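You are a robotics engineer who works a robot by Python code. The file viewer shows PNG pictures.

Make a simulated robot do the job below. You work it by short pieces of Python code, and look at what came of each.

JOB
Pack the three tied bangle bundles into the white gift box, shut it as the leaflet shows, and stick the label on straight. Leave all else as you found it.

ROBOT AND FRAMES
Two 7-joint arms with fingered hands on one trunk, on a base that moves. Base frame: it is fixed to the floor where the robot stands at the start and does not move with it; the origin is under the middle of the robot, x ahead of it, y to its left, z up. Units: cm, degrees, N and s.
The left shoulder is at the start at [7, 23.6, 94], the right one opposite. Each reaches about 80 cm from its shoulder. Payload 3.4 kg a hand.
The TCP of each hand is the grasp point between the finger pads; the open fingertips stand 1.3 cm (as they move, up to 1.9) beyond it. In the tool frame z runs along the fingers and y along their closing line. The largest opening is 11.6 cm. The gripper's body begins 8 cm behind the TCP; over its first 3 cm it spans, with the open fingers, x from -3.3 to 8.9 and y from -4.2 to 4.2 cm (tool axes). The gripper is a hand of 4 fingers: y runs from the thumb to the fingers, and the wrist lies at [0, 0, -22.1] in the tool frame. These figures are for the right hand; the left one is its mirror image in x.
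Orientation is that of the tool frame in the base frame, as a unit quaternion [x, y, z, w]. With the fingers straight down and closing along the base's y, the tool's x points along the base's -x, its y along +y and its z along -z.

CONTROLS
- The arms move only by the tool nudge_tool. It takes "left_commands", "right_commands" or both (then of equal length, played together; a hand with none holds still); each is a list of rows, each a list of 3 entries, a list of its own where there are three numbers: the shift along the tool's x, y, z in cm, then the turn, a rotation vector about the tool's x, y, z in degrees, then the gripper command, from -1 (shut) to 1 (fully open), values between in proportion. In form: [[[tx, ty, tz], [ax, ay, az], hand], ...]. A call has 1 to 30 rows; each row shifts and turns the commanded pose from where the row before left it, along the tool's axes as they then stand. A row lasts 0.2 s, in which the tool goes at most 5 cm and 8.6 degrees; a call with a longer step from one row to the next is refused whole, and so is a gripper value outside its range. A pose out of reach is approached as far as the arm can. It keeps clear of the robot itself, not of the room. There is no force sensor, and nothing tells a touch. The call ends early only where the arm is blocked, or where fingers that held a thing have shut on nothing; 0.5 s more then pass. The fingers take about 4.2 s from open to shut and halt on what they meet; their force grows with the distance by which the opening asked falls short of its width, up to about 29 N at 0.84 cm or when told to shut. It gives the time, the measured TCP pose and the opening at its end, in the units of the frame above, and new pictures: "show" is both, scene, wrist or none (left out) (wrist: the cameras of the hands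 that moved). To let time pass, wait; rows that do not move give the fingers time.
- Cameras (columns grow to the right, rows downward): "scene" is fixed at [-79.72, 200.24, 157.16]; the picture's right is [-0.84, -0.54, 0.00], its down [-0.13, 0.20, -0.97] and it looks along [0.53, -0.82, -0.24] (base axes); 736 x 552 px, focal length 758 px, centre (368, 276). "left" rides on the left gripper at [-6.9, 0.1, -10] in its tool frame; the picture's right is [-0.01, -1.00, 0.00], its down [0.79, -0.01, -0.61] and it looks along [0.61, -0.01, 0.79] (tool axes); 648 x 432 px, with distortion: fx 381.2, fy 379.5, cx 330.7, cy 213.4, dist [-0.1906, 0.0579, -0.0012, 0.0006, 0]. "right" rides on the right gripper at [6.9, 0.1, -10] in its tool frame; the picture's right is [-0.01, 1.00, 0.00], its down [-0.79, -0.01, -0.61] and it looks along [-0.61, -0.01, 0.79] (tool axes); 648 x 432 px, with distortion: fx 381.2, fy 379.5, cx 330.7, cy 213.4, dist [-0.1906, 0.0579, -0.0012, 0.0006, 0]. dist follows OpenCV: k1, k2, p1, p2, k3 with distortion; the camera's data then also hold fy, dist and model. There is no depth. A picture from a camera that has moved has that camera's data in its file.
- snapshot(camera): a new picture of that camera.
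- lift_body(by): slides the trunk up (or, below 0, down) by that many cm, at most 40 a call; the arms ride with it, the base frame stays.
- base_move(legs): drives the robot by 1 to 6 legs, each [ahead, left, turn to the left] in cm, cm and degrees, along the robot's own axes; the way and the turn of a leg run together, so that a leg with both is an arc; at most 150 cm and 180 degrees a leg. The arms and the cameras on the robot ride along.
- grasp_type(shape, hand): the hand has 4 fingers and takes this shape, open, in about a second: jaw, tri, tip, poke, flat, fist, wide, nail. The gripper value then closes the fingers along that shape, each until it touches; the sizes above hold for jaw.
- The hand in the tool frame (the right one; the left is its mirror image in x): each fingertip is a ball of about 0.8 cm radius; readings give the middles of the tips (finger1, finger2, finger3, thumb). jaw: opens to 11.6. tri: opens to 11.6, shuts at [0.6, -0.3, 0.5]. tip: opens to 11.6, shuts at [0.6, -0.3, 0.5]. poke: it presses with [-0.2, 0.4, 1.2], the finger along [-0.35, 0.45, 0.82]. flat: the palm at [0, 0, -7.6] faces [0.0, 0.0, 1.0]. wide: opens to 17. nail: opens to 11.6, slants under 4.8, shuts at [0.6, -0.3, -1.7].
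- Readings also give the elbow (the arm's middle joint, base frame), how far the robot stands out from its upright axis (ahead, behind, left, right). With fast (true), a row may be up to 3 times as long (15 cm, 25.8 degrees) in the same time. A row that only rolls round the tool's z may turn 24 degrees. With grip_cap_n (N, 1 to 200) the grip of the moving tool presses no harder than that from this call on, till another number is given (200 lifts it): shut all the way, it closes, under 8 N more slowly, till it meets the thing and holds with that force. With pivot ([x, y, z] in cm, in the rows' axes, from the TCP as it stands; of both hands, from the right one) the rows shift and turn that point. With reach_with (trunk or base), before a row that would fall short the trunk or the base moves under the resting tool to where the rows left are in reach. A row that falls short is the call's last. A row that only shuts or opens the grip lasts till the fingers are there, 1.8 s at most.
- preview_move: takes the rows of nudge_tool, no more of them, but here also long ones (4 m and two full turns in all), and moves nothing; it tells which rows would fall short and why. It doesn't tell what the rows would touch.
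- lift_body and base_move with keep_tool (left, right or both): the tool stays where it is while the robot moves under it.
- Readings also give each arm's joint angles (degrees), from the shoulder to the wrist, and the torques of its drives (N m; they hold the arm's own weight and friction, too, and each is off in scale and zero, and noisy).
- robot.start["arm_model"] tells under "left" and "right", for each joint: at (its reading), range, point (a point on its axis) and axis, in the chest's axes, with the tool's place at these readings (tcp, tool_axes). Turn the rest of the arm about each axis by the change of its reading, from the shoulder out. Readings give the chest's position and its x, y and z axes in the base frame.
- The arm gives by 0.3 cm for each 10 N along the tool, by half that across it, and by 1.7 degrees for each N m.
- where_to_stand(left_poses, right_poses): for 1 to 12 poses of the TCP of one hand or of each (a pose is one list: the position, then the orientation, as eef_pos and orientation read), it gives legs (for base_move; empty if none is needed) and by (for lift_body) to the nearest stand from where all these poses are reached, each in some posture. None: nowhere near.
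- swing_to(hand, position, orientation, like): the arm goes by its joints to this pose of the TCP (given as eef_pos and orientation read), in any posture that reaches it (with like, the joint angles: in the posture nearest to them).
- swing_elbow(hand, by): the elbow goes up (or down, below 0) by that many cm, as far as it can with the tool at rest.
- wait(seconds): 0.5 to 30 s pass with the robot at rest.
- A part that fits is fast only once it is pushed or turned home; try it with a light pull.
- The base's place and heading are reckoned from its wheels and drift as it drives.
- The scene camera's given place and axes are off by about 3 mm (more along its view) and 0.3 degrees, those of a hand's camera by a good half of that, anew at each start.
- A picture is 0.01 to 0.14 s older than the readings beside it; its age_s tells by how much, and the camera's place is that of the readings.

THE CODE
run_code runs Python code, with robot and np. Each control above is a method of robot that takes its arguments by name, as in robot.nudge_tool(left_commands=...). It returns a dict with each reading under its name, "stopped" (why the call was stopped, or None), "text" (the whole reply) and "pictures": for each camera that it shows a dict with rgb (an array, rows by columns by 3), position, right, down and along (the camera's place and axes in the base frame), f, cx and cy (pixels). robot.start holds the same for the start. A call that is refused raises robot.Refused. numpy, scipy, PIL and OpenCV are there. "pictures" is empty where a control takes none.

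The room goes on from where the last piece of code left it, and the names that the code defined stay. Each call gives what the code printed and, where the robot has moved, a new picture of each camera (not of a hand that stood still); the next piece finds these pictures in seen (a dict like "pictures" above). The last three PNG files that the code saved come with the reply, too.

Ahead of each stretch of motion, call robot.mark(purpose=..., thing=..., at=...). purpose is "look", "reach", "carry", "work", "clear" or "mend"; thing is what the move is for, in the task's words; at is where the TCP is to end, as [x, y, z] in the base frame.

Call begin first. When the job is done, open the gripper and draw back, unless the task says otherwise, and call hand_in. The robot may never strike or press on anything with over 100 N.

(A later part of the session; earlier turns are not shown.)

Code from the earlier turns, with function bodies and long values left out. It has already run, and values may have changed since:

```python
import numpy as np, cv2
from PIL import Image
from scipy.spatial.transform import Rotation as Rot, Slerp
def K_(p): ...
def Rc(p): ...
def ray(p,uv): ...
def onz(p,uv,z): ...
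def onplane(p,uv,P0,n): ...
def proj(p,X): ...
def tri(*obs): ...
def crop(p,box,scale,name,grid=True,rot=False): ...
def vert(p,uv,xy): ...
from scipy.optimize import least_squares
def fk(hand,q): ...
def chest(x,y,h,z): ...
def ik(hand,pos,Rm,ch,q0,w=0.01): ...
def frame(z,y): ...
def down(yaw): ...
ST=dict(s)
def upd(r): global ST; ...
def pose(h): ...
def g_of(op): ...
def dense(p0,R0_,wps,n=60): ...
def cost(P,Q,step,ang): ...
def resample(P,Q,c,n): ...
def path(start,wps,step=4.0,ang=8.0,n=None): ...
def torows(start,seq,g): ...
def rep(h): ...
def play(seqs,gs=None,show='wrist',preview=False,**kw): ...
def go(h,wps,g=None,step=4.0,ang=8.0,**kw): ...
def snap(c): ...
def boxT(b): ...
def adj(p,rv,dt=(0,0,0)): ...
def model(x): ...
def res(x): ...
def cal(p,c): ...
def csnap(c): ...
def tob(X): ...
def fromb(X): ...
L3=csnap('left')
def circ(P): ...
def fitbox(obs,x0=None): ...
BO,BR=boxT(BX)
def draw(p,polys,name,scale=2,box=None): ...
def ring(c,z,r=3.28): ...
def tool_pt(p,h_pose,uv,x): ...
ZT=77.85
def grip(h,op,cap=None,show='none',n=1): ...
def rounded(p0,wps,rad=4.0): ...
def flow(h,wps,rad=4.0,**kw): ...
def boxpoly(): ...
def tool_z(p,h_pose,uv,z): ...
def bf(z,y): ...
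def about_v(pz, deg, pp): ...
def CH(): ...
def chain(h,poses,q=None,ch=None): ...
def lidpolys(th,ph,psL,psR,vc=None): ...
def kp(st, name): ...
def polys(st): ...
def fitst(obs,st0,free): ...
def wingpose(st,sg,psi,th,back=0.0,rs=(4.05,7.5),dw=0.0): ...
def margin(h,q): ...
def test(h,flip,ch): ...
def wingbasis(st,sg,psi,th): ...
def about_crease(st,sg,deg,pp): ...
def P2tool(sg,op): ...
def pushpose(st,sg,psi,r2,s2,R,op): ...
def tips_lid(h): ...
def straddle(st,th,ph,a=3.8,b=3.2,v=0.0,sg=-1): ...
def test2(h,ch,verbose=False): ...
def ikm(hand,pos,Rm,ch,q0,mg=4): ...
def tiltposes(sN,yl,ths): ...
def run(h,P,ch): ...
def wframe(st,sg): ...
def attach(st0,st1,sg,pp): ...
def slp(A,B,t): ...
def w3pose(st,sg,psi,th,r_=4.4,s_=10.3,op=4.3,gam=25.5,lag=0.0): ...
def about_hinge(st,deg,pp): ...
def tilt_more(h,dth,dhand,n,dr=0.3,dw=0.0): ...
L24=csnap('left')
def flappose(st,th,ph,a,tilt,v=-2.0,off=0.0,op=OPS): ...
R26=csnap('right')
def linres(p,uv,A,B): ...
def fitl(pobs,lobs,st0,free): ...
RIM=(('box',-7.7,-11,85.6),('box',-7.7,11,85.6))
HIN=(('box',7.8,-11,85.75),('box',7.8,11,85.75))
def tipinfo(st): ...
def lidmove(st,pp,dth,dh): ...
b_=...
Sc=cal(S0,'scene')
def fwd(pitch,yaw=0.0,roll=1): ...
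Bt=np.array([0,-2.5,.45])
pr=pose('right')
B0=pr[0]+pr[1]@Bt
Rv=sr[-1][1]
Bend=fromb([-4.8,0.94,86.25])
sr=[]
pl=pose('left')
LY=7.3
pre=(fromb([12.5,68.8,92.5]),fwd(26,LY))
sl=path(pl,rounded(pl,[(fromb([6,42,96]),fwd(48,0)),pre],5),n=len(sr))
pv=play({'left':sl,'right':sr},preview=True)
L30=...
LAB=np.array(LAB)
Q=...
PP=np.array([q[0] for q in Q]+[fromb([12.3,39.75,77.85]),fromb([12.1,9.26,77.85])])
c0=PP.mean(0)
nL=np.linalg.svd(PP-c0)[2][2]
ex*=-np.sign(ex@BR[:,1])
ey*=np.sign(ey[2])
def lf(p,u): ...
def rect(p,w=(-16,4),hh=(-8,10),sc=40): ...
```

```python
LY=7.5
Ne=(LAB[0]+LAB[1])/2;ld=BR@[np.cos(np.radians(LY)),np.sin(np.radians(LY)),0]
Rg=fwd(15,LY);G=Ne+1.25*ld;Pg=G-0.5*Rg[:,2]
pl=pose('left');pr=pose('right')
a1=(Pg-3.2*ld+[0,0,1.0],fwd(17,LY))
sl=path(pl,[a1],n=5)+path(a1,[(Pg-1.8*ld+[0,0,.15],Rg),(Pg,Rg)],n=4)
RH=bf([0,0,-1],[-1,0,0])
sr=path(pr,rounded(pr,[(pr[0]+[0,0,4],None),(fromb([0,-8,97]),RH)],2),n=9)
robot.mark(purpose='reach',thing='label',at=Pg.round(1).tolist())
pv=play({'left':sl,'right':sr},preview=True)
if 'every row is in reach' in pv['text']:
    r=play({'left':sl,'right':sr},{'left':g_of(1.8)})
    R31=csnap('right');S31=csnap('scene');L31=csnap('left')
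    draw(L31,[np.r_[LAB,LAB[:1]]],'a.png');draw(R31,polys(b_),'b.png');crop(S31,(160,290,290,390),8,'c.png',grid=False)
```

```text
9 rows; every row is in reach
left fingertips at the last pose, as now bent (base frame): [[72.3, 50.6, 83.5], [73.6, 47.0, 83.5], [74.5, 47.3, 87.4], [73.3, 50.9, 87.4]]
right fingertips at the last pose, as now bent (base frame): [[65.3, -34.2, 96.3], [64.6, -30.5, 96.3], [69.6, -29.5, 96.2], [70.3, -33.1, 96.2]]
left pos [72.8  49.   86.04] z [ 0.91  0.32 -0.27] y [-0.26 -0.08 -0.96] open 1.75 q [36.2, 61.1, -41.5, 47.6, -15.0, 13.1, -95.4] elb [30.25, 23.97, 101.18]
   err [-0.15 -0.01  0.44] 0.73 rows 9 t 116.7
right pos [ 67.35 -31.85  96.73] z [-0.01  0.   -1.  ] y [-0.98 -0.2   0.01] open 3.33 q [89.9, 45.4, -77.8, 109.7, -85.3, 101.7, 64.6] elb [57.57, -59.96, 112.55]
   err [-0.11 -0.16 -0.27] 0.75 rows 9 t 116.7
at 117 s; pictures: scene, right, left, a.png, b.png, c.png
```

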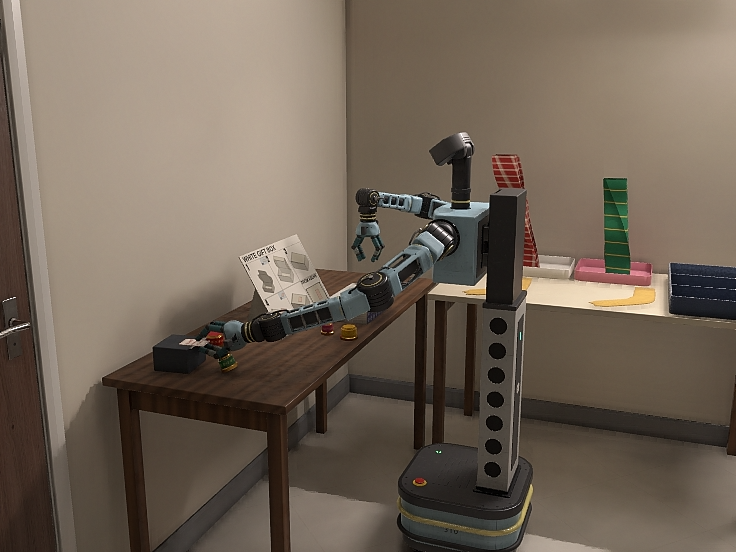

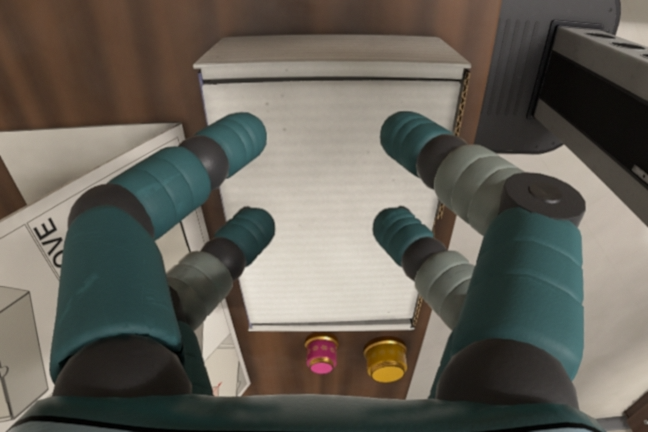

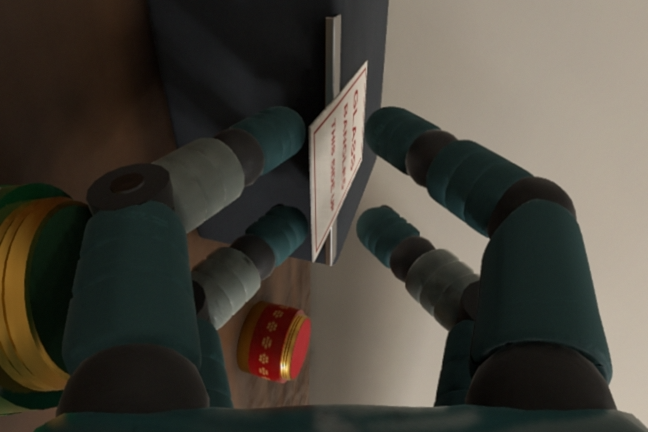

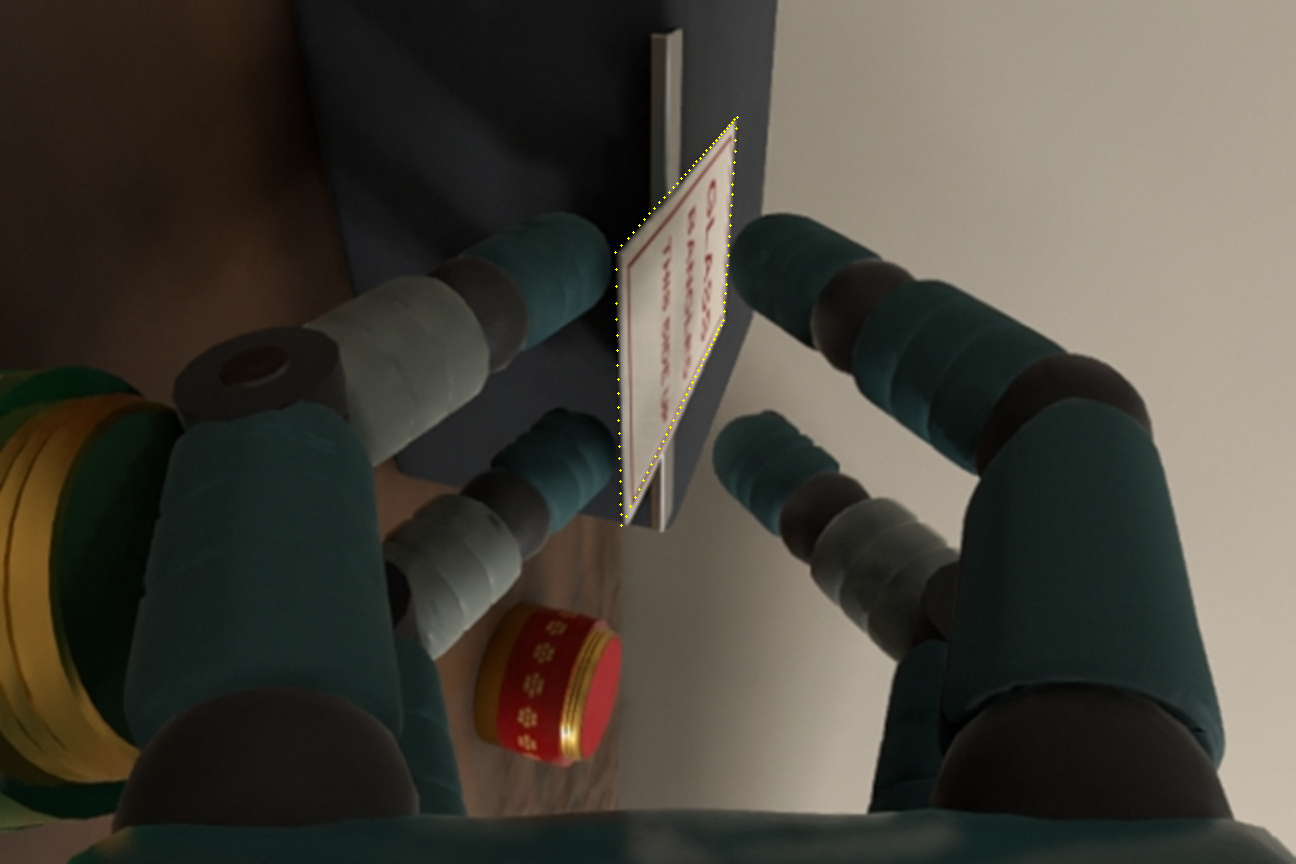

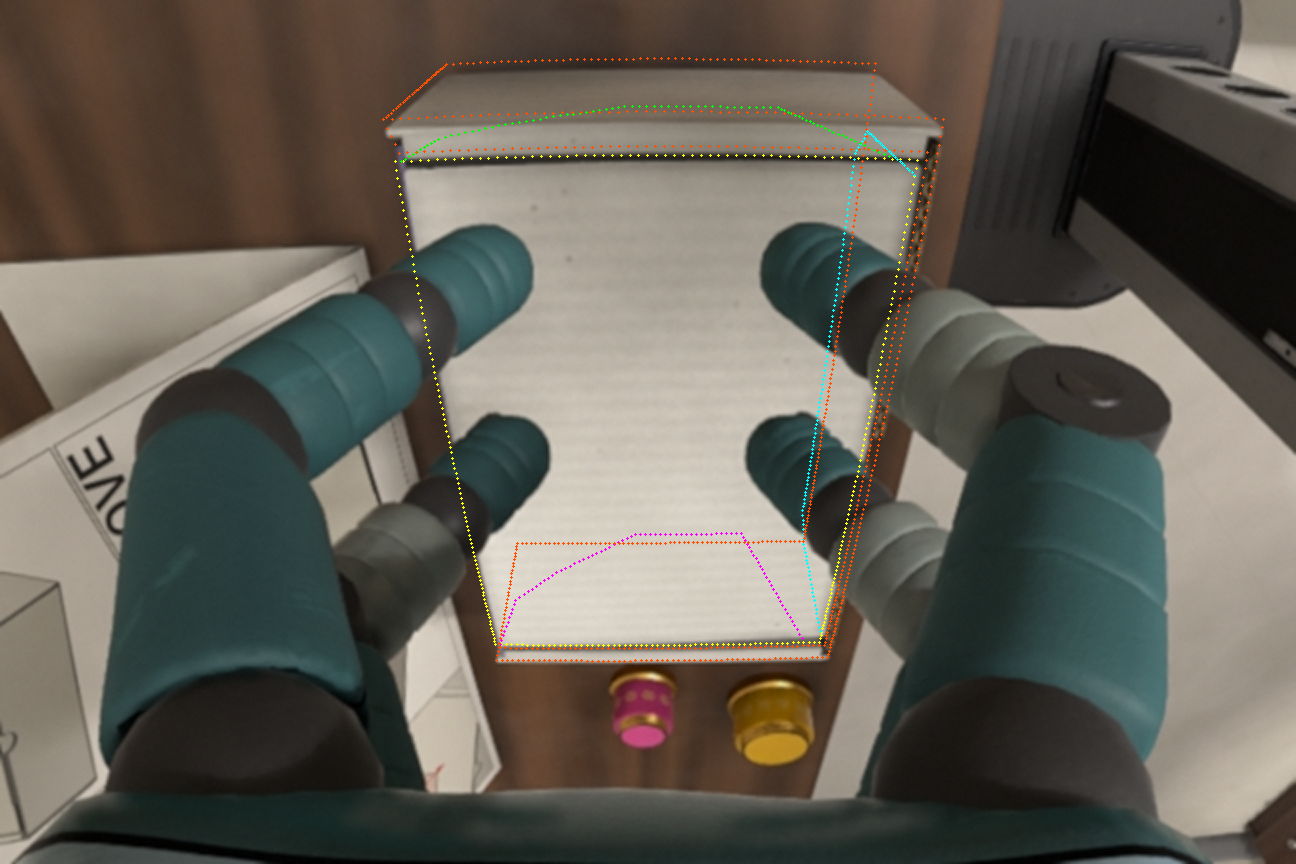

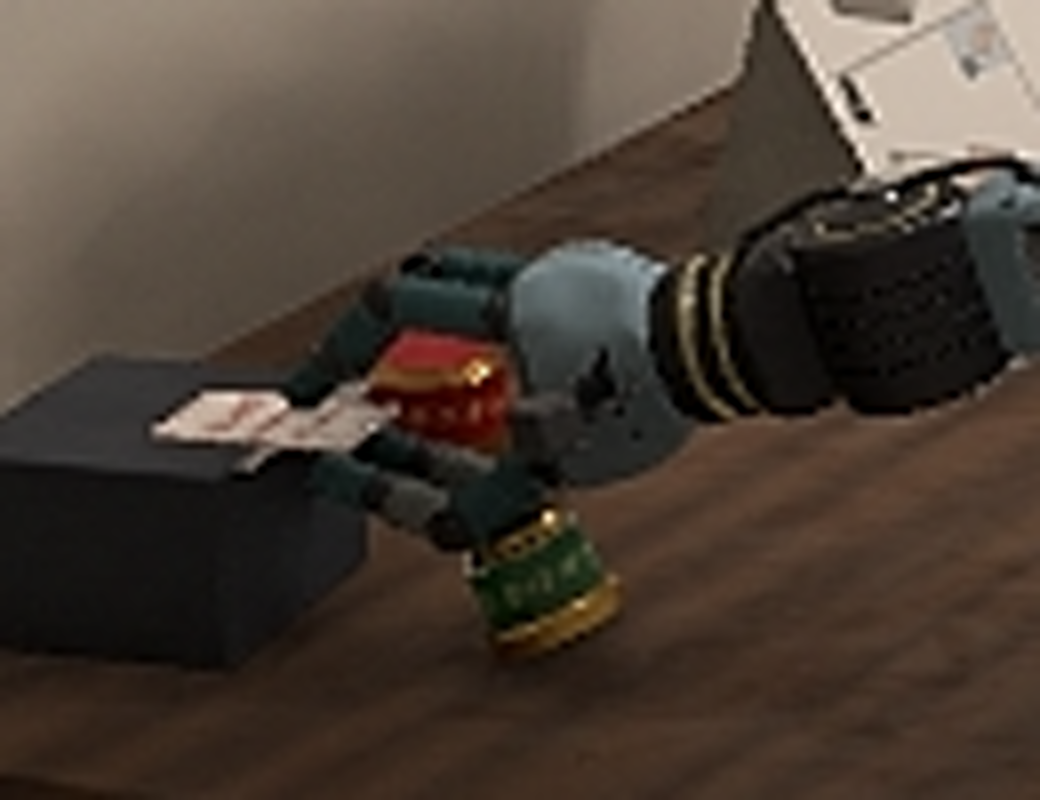

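```python
pl=pose('left');print(ST['left_fingertips'])
robot.mark(purpose='mend',thing='green jar',at=(pl[0]-1.8*ld).round(1).tolist())
sl=[(pl[0]-d_*ld+[0,0,z_],pl[1]) for d_,z_ in [(.35,.0),(.7,.03),(1.05,.06),(1.4,.1),(1.75,.15)]]
tip=sl[-1][0]+0.5*pl[1][:,2]
for p_,dz in ((19,-.05),(23,-.15),(25,-.25)):
    R=fwd(p_,LY);sl.append((tip+[0,0,dz]-0.5*R[:,2],R))
r=play({'left':sl})
S32=csnap('scene');L32=csnap('left')
draw(L32,[np.r_[LAB,LAB[:1]],ring(fromb([13.13,70.15,0]),81.8,1.7)],'a.png');crop(S32,(160,290,290,390),8,'c.png',grid=False)
```

```text
[[-1.88, 1.69, 0.55], [1.97, 1.61, 0.57], [1.94, -1.61, 0.36], [-1.87, -1.63, 0.46]]
left pos [71.38 48.25 85.62] z [ 0.86  0.29 -0.41] y [-0.39 -0.15 -0.91] open 1.75 q [52.6, 71.7, -72.4, 57.1, -20.4, 8.8, -71.8] elb [27.88, 25.75, 106.08]
   err [ 0.21 -0.19 -0.4 ] 0.97 rows 8 t 119.7
at 120 s; pictures: scene, left, a.png, c.png
```

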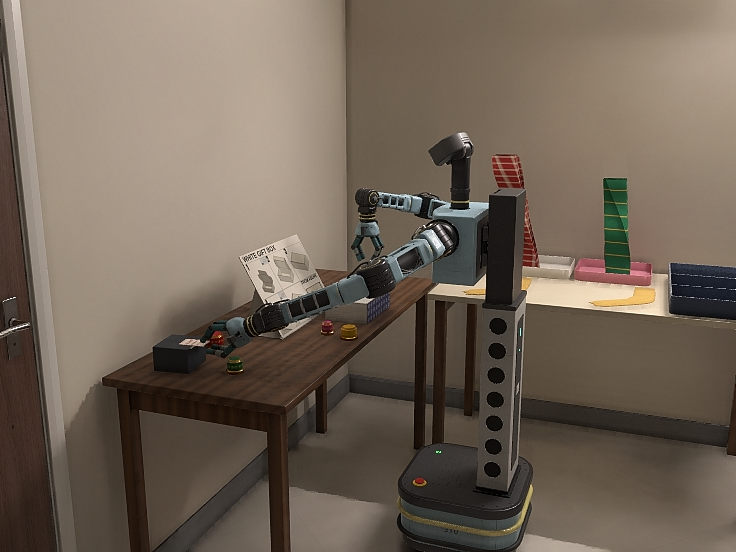

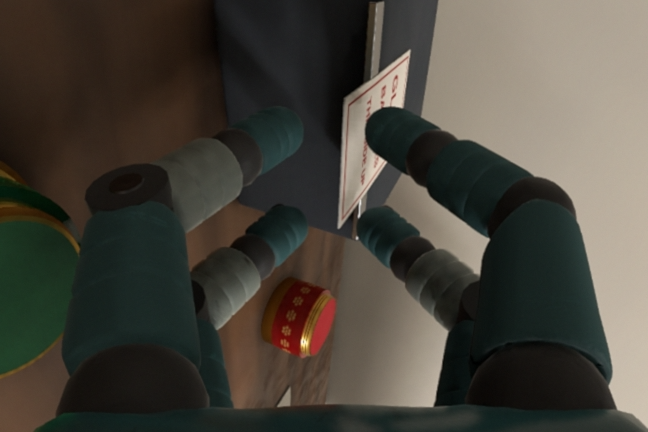

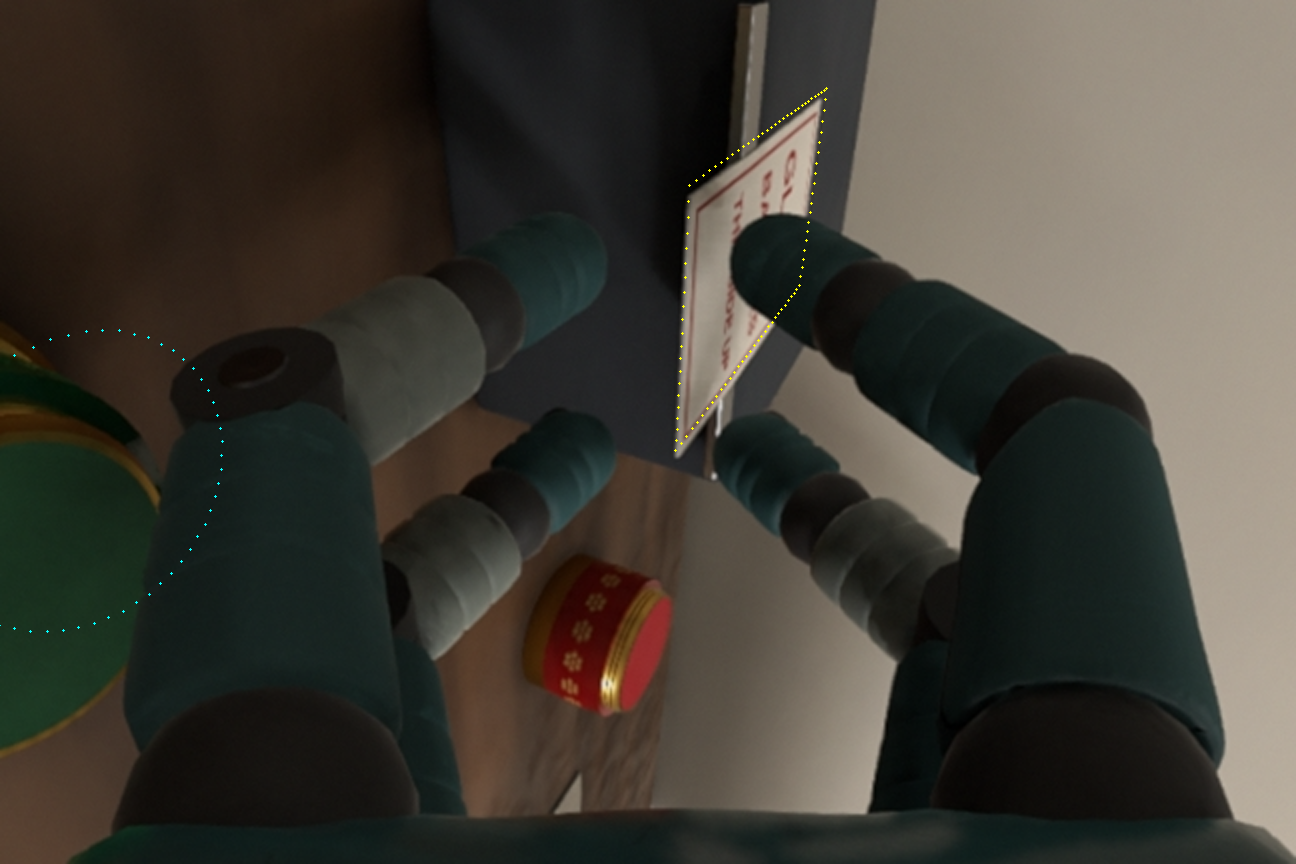

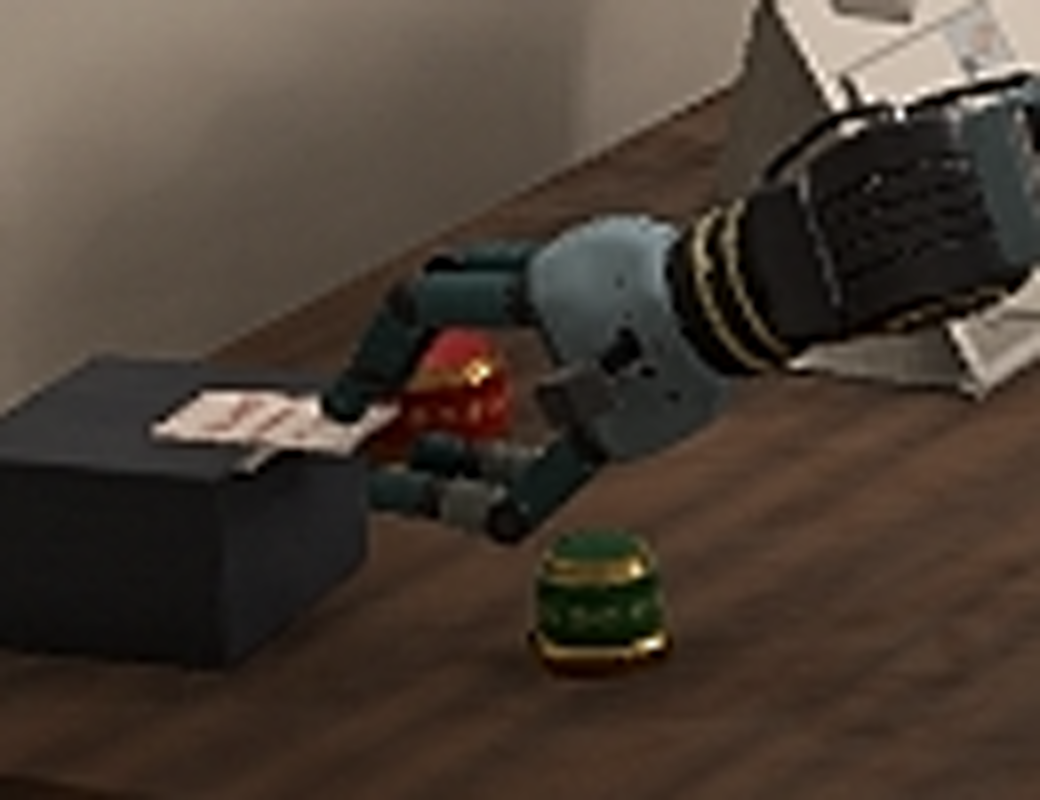

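```python
print('jar now',tob(onz(S32,(234.6,371),ZT)),'was',tob(onz(Sc,(230.5,370.3),ZT)))
Rg=fwd(21,LY);G=Ne+1.3*ld+BR@[0,-.1,0.1];Pg=G-0.5*Rg[:,2]
robot.mark(purpose='reach',thing='label',at=Pg.round(1).tolist())
r=go('left',[(Pg,Rg)],step=.7)
grip('left',None,cap=10,n=2)
S33=csnap('scene');L33=csnap('left')
draw(L33,[np.r_[LAB,LAB[:1]]],'a.png');crop(S33,(160,290,290,390),8,'c.png',grid=False)
```

```text
jar now [11.2  70.51 77.85] was [12.59 70.45 77.85]
left pos [73.1  48.97 85.84] z [ 0.88  0.31 -0.36] y [-0.34 -0.12 -0.93] open 1.75 q [47.2, 65.6, -60.9, 49.8, -18.3, 10.6, -81.4] elb [30.24, 24.78, 103.78]
   err [0.07 0.03 0.09] 0.41 rows 3 t 120.8
left opening 0.07 [[-1.86, 0.52, 0.24], [1.95, 0.64, 0.37], [1.8, -0.74, 0.33], [-1.93, -0.72, 0.5]] t 122.2
at 122 s; pictures: scene, left, a.png, c.png
```

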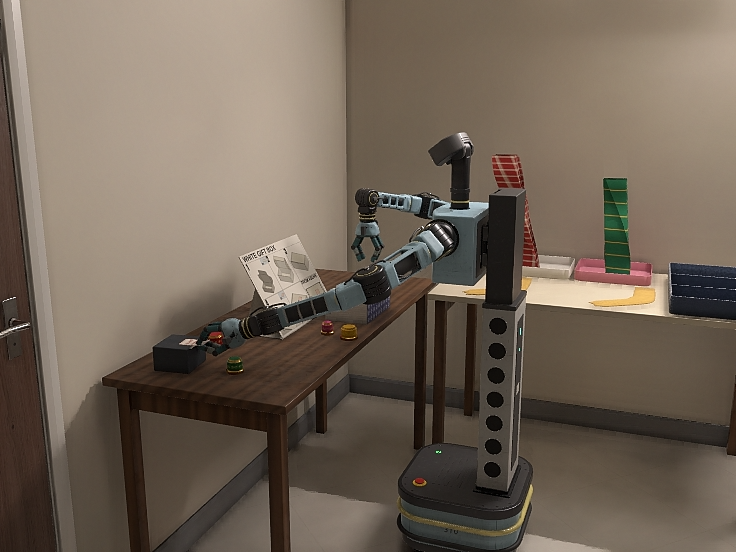

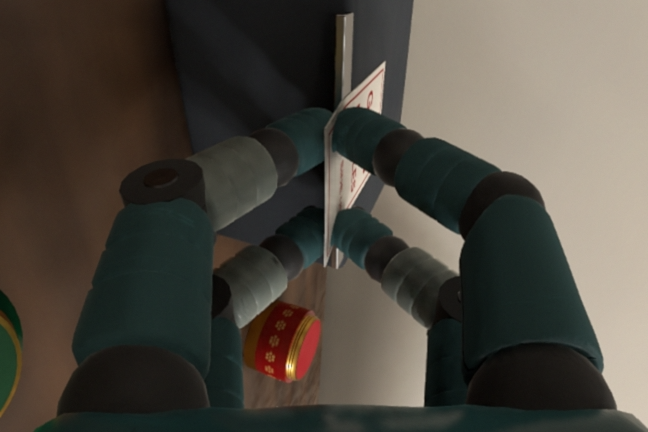

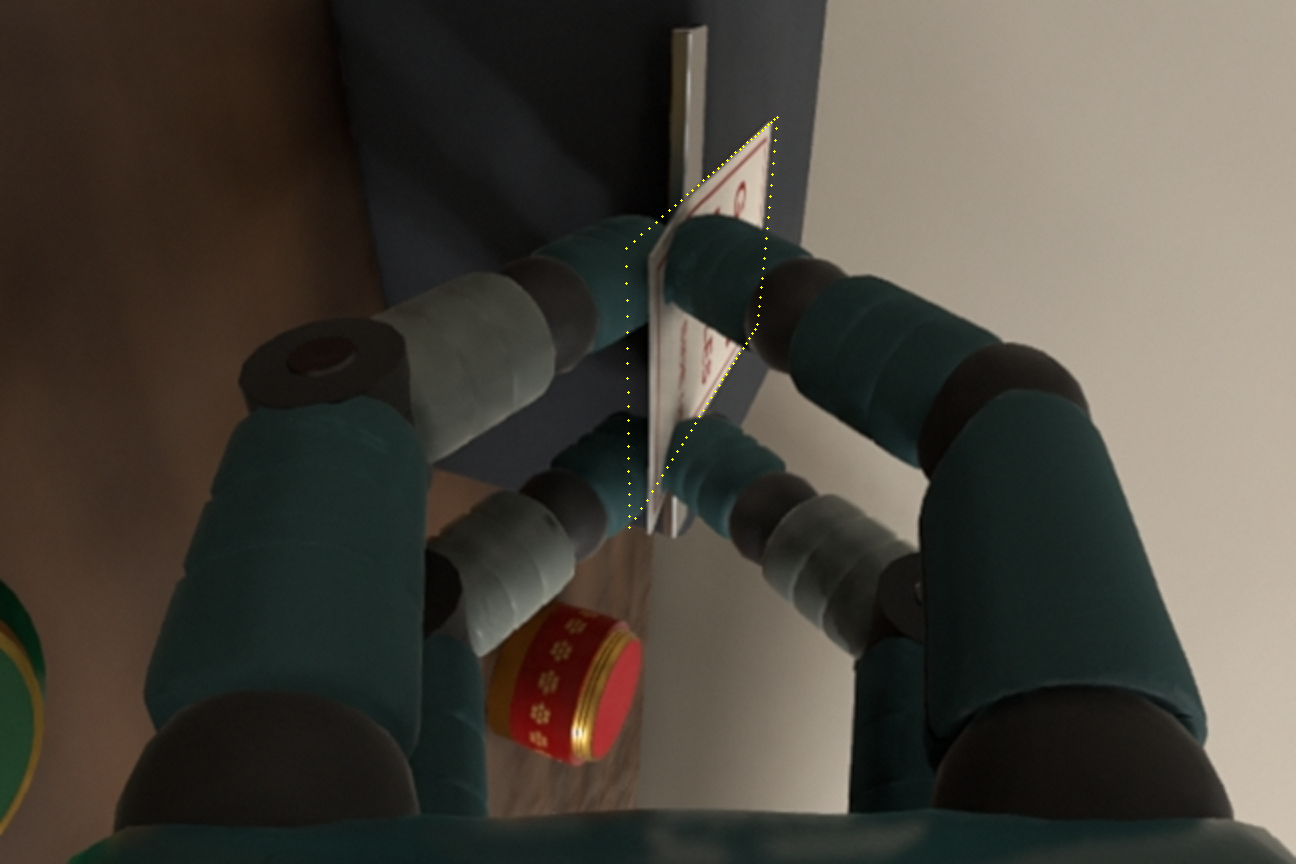

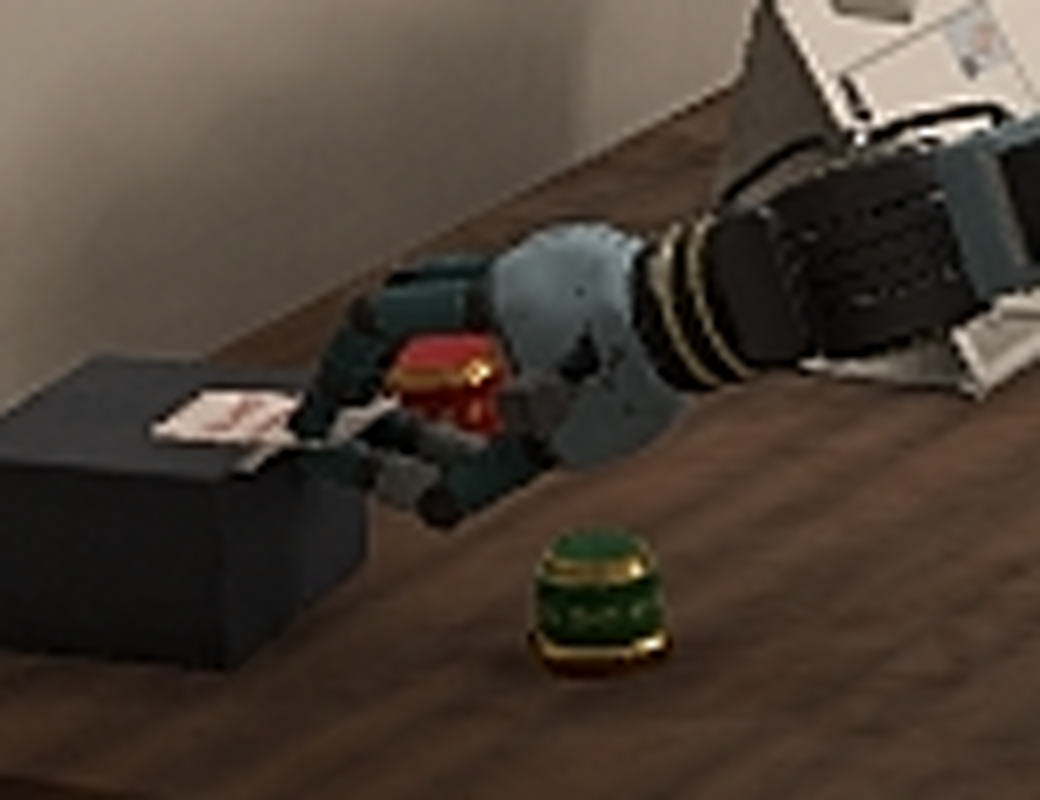

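```python
pl=pose('left')
robot.mark(purpose='carry',thing='label',at=fromb([-3.3,0.4,88]).round(1).tolist())
sl=[(pl[0]-d_*ld+[0,0,z_],pl[1]) for d_,z_ in [(.1,.5),(.3,1.2),(.7,2.0),(1.3,2.9),(2.2,4),(3.3,5.2)]]
r=play({'left':sl});print(ST['left_fingertips'])
S34=csnap('scene');L34=csnap('left')
crop(L34,(250,30,420,290),4,'a.png');crop(S34,(140,280,290,390),8,'c.png',grid=False)
```

```text
left pos [69.91 47.9  90.93] z [ 0.88  0.31 -0.36] y [-0.34 -0.12 -0.93] open 0.06 q [57.2, 80.9, -76.1, 69.6, -22.0, 4.1, -67.6] elb [25.0, 26.65, 108.98]
   err [-0.    0.09 -0.1 ] 0.3 rows 6 t 124.0
[[-1.86, 0.52, 0.24], [1.96, 0.51, 0.45], [1.86, -0.58, 0.39], [-1.83, -0.52, 0.35]]
at 124 s; pictures: scene, left, a.png, c.png
```

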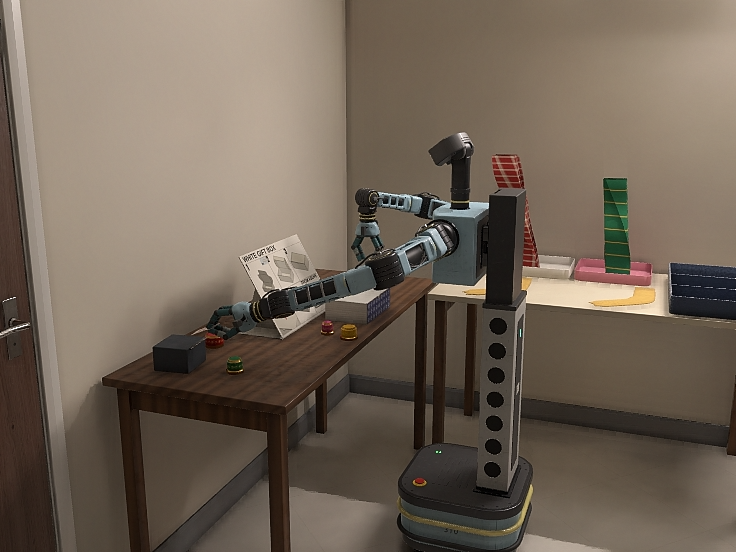

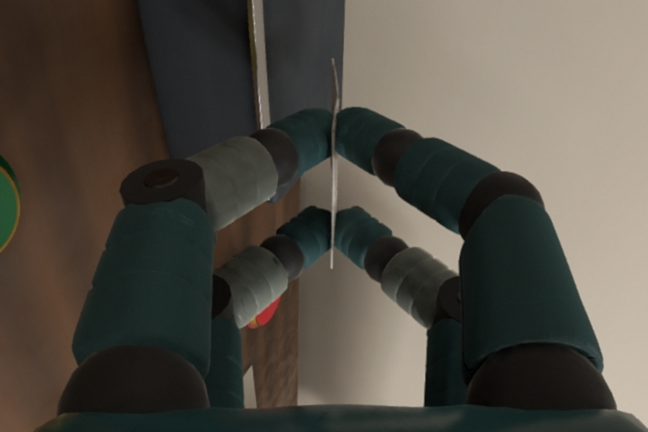

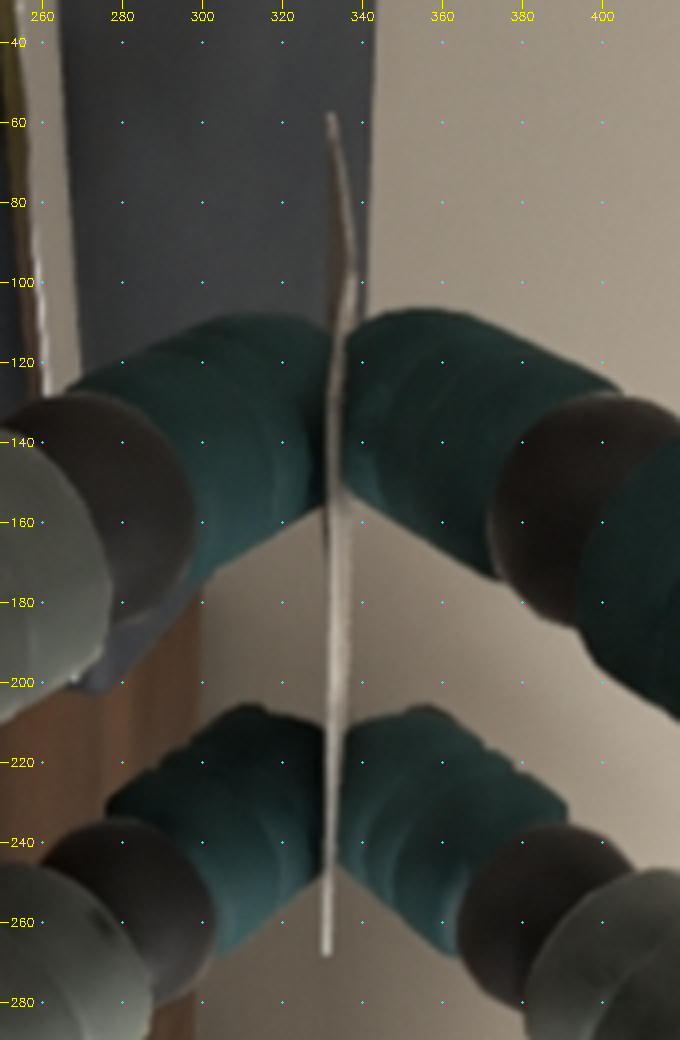

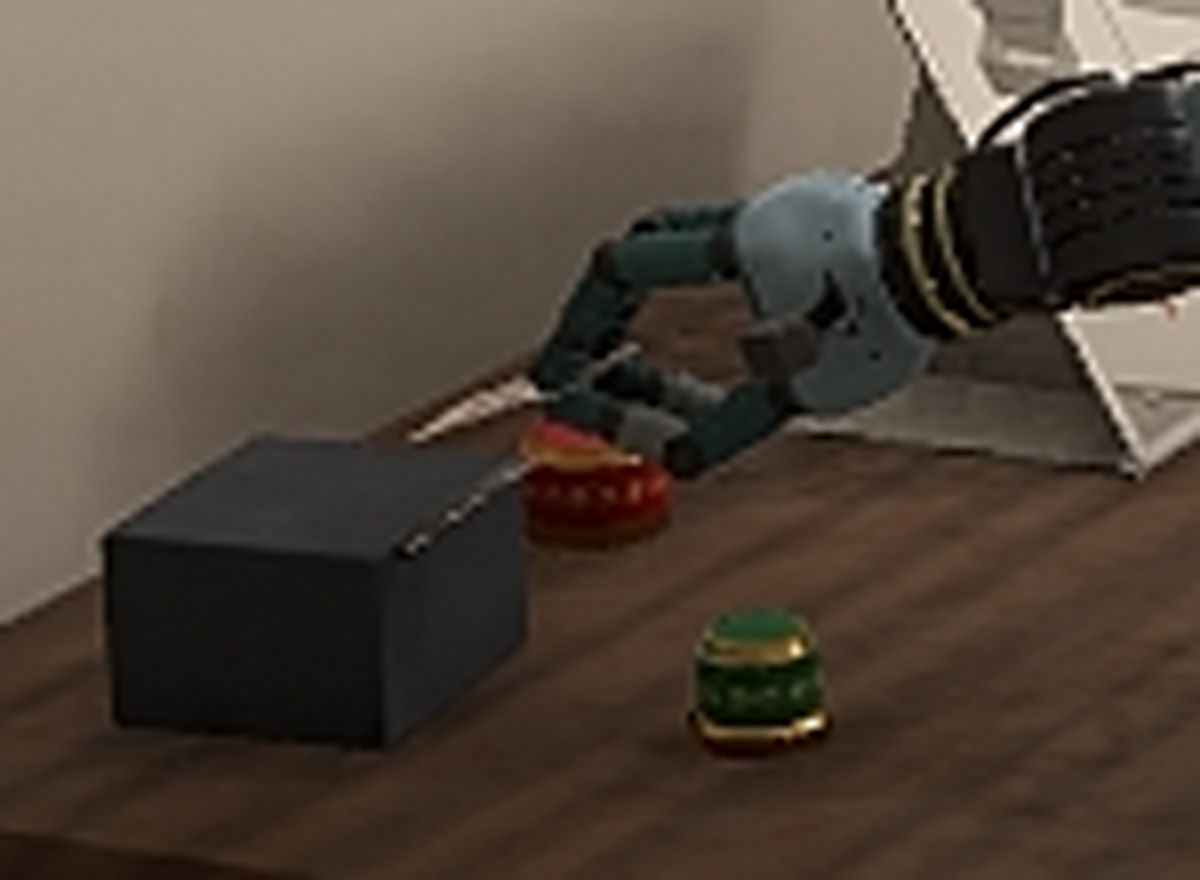

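```python
hp=pose('left')
def tool_ray(p,hp,uv):
    o,r_=ray(p,uv);return hp[1].T@(o-hp[0]),hp[1].T@r_
def labT(x):
    c,s_=np.cos(np.radians(x[2])),np.sin(np.radians(x[2]))
    return np.array([[x[0]+c*a+s_*b,0,x[1]-s_*a+c*b] for a,b in [(2.565,0),(-2.565,0),(-2.565,7.79),(2.565,7.79)]])
print('as gripped',((LAB-[73.1,48.97,85.84])@fwd(0,LY)).round(2))
def resL(x):
    T=labT(x);W_=T@hp[1].T+hp[0];uv=proj(L34,W_);return [uv[0,1]-268.3,uv[2,1]-57.5,uv[1,1]-128.5,(x[2])*.3]
f=least_squares(resL,[0,-.8,0]);print(f.x,f.fun)
stF=fitst([(('box',7.85,-12.38,85.6),R31,(193,66)),(('box',-7.85,-12.38,85.6),R31,(471.5,67)),(('box',-7.85,12.38,85.6),R31,(414,329)),(('box',7.85,12.38,85.6),R31,(249,330))],b_,[0,1,2])
def placepose(st,p_,lift=0.0,back=0.0):
    R=fwd(p_,st[2]);F=kp(st,('box',4.0-back,-2.05,85.55+lift));return F-7.0*R[:,2],R
for (u,v) in [(-43.4,7.5),(-49,-1)]:
  B=fromb([u,v,0]);ch=chest(B[0],B[1],11.3,ST['chest position'][2])
  for p_ in (25,35,45):
    for q0 in ([80,20,-100,110,-140,90,110],[80,20,-100,110,30,-90,-70]):
        o=[]
        for bk in (0,3):
            q,e,pts=ikm('left',*placepose(stF,p_,0,bk),ch,np.array(q0,float),1);o+=[q.round(),round(e,1)]
        print(u,v,p_,*o)
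```

```text
as gripped [[ 2.47  0.41 -0.86]
 [-2.65  0.34 -0.93]
 [-2.58  0.17  6.85]
 [ 2.56  0.24  6.93]]
[ 0.14 -0.73  1.05] [-0.01 -0.02  0.02  0.31]
state [-0.45  2.83 -0.57 90.   90.   95.   92.19] res [ 0.5 -0.1 -0.1 -1.2 -0.7  1.5  0.1  1.8]
-43.4 7.5 25 [  82.   -4. -113.  115. -162.  110.  121.] 0.0 [  85.   -8. -115.  118. -157.  114.  127.] 0.0
-43.4 7.5 25 [  79.   -2. -111.  115.   15. -111.  -63.] 0.0 [  44.    3.  -94.  118.  -23. -114.  -96.] 0.0
-43.4 7.5 35 [  84.    1. -105.  116. -151.  105.  115.] 0.0 [  83.   -2. -106.  119. -150.  110.  118.] 0.0
-43.4 7.5 35 [  81.    1. -104.  116.   26. -106.  -67.] 0.0 [  80.   -1. -104.  119.   27. -111.  -64.] 0.0
-43.4 7.5 45 [  85.    4.  -98.  114. -140.  100.  109.] 0.0 [  85.    2.  -98.  118. -139.  105.  113.] 0.0
-43.4 7.5 45 [  83.    4.  -96.  114.   38. -102.  -73.] 0.0 [  82.    2.  -97.  118.   38. -106.  -70.] 0.0
-49 -1 25 [  93.   14. -121.  124. -163.   98.  124.] 0.0 [  91.   12. -121.  128. -163.  103.  126.] 0.0
-49 -1 25 [  83.   19. -114.  124.    9. -100.  -66.] 0.0 [  82.   17. -115.  128.    9. -106.  -64.] 0.0
-49 -1 35 [  87.   22. -107.  124. -156.   94.  109.] 0.0 [  86.   20. -108.  129. -156.   99.  112.] 0.0
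-49 -1 35 [  85.   22. -105.  124.   23.  -95.  -73.] 0.0 [  84.   21. -106.  129.   23. -100.  -70.] 0.0
-49 -1 45 [  88.   24. -100.  121. -142.   90.  101.] 0.0 [  87.   23. -100.  126. -142.   94.  105.] 0.0
-49 -1 45 [ 86.  24. -98. 121.  37. -91. -81.] 0.0 [ 85.  24. -98. 126.  37. -95. -77.] 0.0
at 124 s; pictures: none, as the robot has not moved
```

```python
stF=np.array([-0.45,2.5,-0.55,90,90,90,90.])
FE=np.array([0.22,0,7.03])
def placepose(st,p_,lift=0.0,back=0.0,dyaw=0.9):
    R=fwd(p_,st[2])@Rot.from_euler('y',-dyaw,degrees=True).as_matrix();F=kp(st,('box',4.0-back,-2.05,85.55+lift));return F-R@FE,R
pl=pose('left');hovL=placepose(stF,35,2.0)
print('label dir',(hovL[1]@[np.sin(np.radians(.9)),0,1])@BR)
w=rounded(pl,[(fromb([10,52,96]),fwd(42,2)),(fromb([3.5,25,97]),fwd(50,-18)),(fromb([-0.5,7,95.5]),fwd(40,-5)),hovL],5)
sl=path(pl,w,step=3.6);chain('left',sl[::3]+sl[-1:])
pv=play({'left':sl},preview=True)
if 'every row is in reach' in pv['text']:
    r=play({'left':sl})
    R35=csnap('right');S35=csnap('scene');L35=csnap('left')
    def target(st): return [kp(st,('box',0.1+a,-2.05+b,85.55)) for a,b in [(-3.9,-2.565),(-3.9,2.565),(3.9,2.565),(3.9,-2.565),(-3.9,-2.565)]]
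    def labW():
        T=labT([0.1,-0.77,0.9])@pose('left')[1].T+pose('left')[0];return np.r_[T,T[:1]]
    draw(L35,[polys(stF)[4][:8],target(stF),labW()],'a.png');draw(R35,[polys(stF)[4][:8],target(stF),labW()],'b.png')
```

```text
label dir [ 0.82 -0.01 -0.57]
   left [16.94 66.4  91.82] [  55.   86.  -72.   80. -100.    8.   10.] 0.04 elb [-32.  58. 110.] wr [ -3.  64. 101.]
   left [12.51 57.21 94.49] [  58.   95.  -68.  105. -116.   29.   31.] 0.0 elb [-35.  59. 113.] wr [ -5.  56. 107.]
   left [ 8.92 47.49 96.16] [  61.   95.  -64.  121. -115.   46.   36.] 0.0 elb [-36.  59. 113.] wr [ -7.  48. 111.]
   left [ 6.45 37.24 96.55] [  64.   88.  -62.  132. -118.   57.   43.] 0.0 elb [-32.  59. 112.] wr [ -9.  40. 113.]
   left [ 3.99 26.99 96.87] [  68.   72.  -63.  138. -122.   71.   51.] 0.0 elb [-26.  57. 109.] wr [-10.  31. 114.]
   left [ 1.66 16.73 96.31] [  70.   47.  -71.  140. -140.   91.   72.] 0.0 elb [-17.  50. 106.] wr [-14.  20. 112.]
   left [-0.65  6.57 94.86] [  70.   18.  -83.  129. -157.  108.   89.] 0.0 elb [-11.  37. 103.] wr [-18.   8. 109.]
   left [-2.23  0.58 91.58] [  70.    2.  -93.  116. -164.  113.   99.] 0.0 elb [-11.  29. 102.] wr [-20.   0. 104.]
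21 rows; every row is in reach
left fingertips at the last pose, as now bent (base frame): [[62.8, -21.9, 90.8], [63.6, -25.6, 90.7], [64.2, -25.5, 91.6], [63.5, -21.7, 91.6]]
left pos [ 63.23 -23.85  91.27] z [ 0.8   0.17 -0.57] y [-0.56 -0.1  -0.82] open 0.11 q [94.4, -2.5, -107.3, 117.0, -140.8, 102.5, 121.3] elb [51.57, 0.86, 113.61]
   err [-0.32 -0.12 -0.31] 0.65 rows 21 t 130.1
at 130 s; pictures: scene, left, a.png, b.png
```

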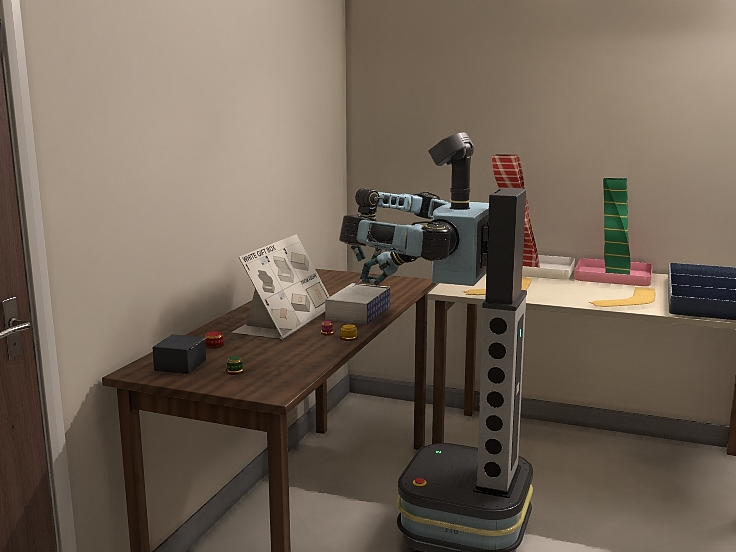

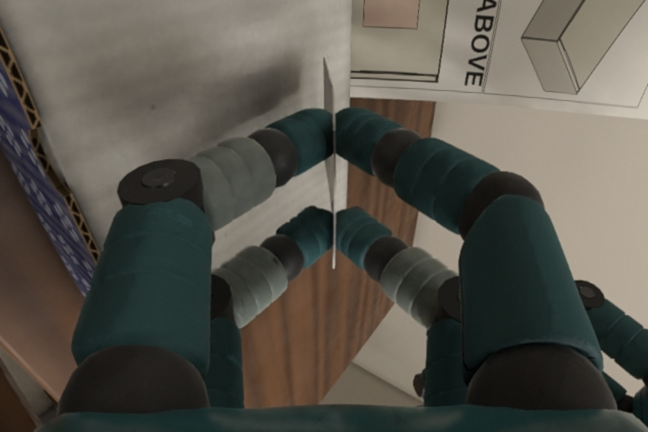

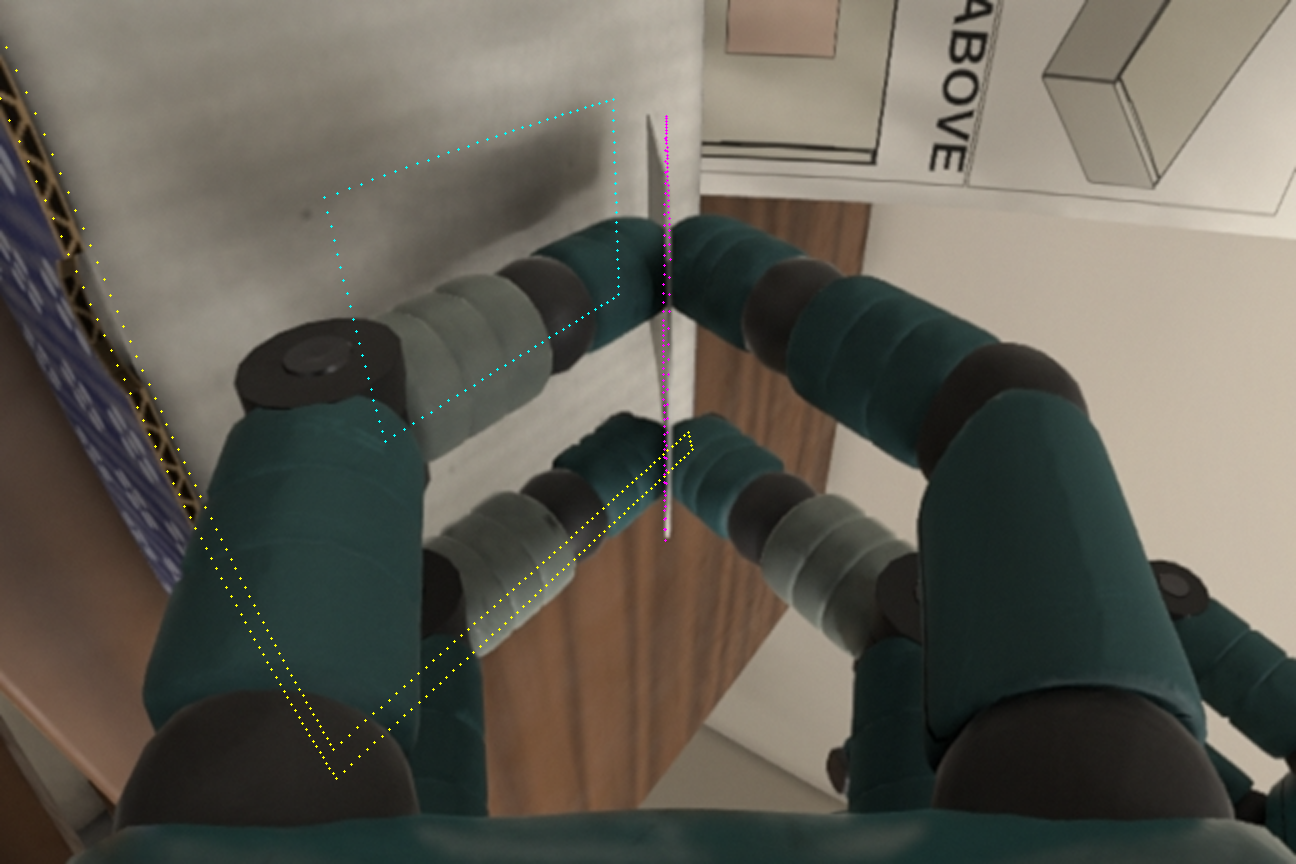

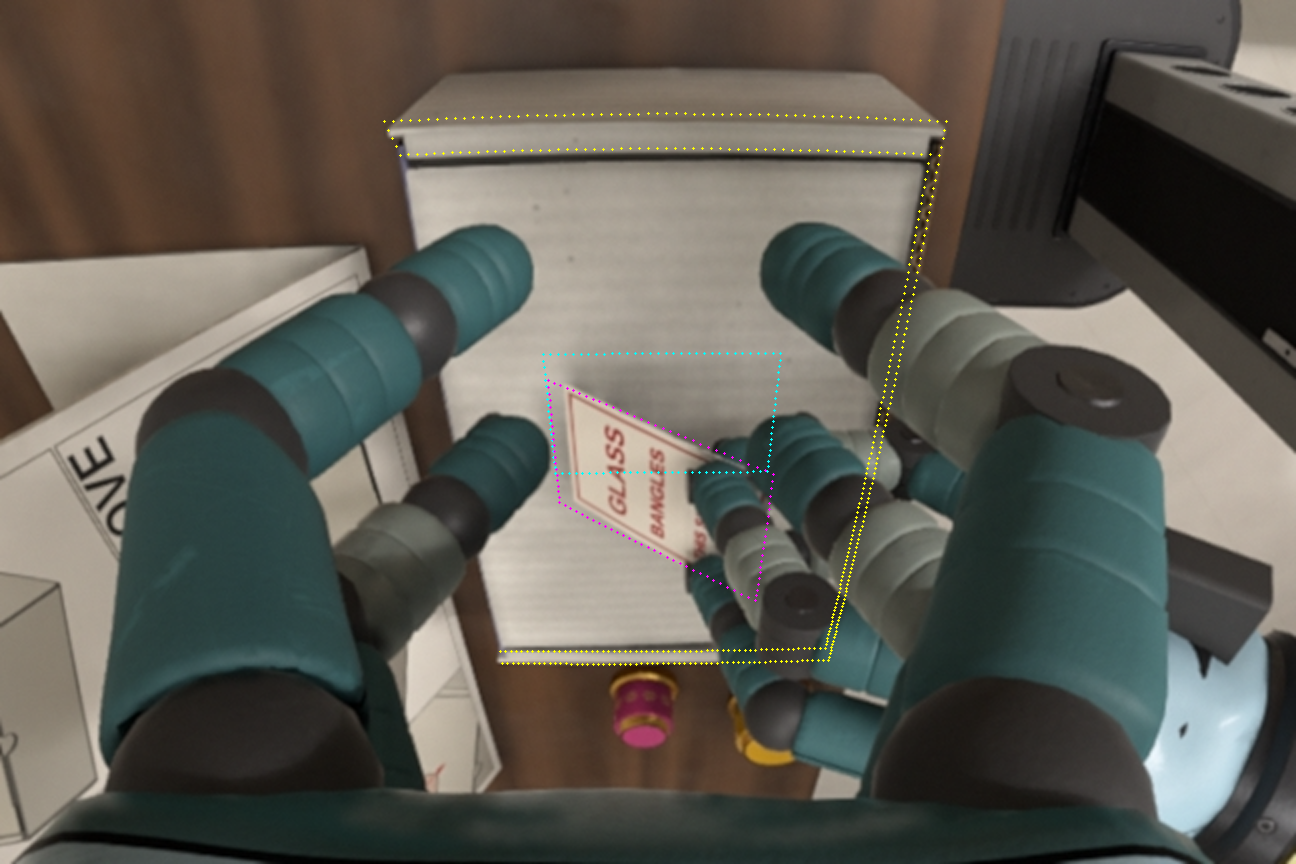

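```python
crop(R35,(262,175,372,300),10,'a.png')
print(tob(onplane(L35,(323.5,57),pose('left')[0]+pose('left')[1]@[0,0,7.05],pose('left')[1][:,2])))
a_=fitl([],[RIM+(L35,[(10,52),(40,135),(92,250)]),HIN+(L35,[(351,5),(350,95),(347,200)])],stF,[0,2])
print('notch',tob(onz(L35,(35,122),85.6)),tob(onz(L35,(54,167),85.6)))
crop(L35,(0,20,120,280),4,'b.png')
```

```text
[ 3.01  2.91 86.94]
state [-0.51  2.5  -1.47 90.   90.   90.   90.  ] res [ 1.6 -1.3  0.2 -2.4 -0.3  0.8]
notch [-8.22  3.8  85.6 ] [-8.24  2.43 85.6 ]
at 130 s; pictures: a.png, b.png
```

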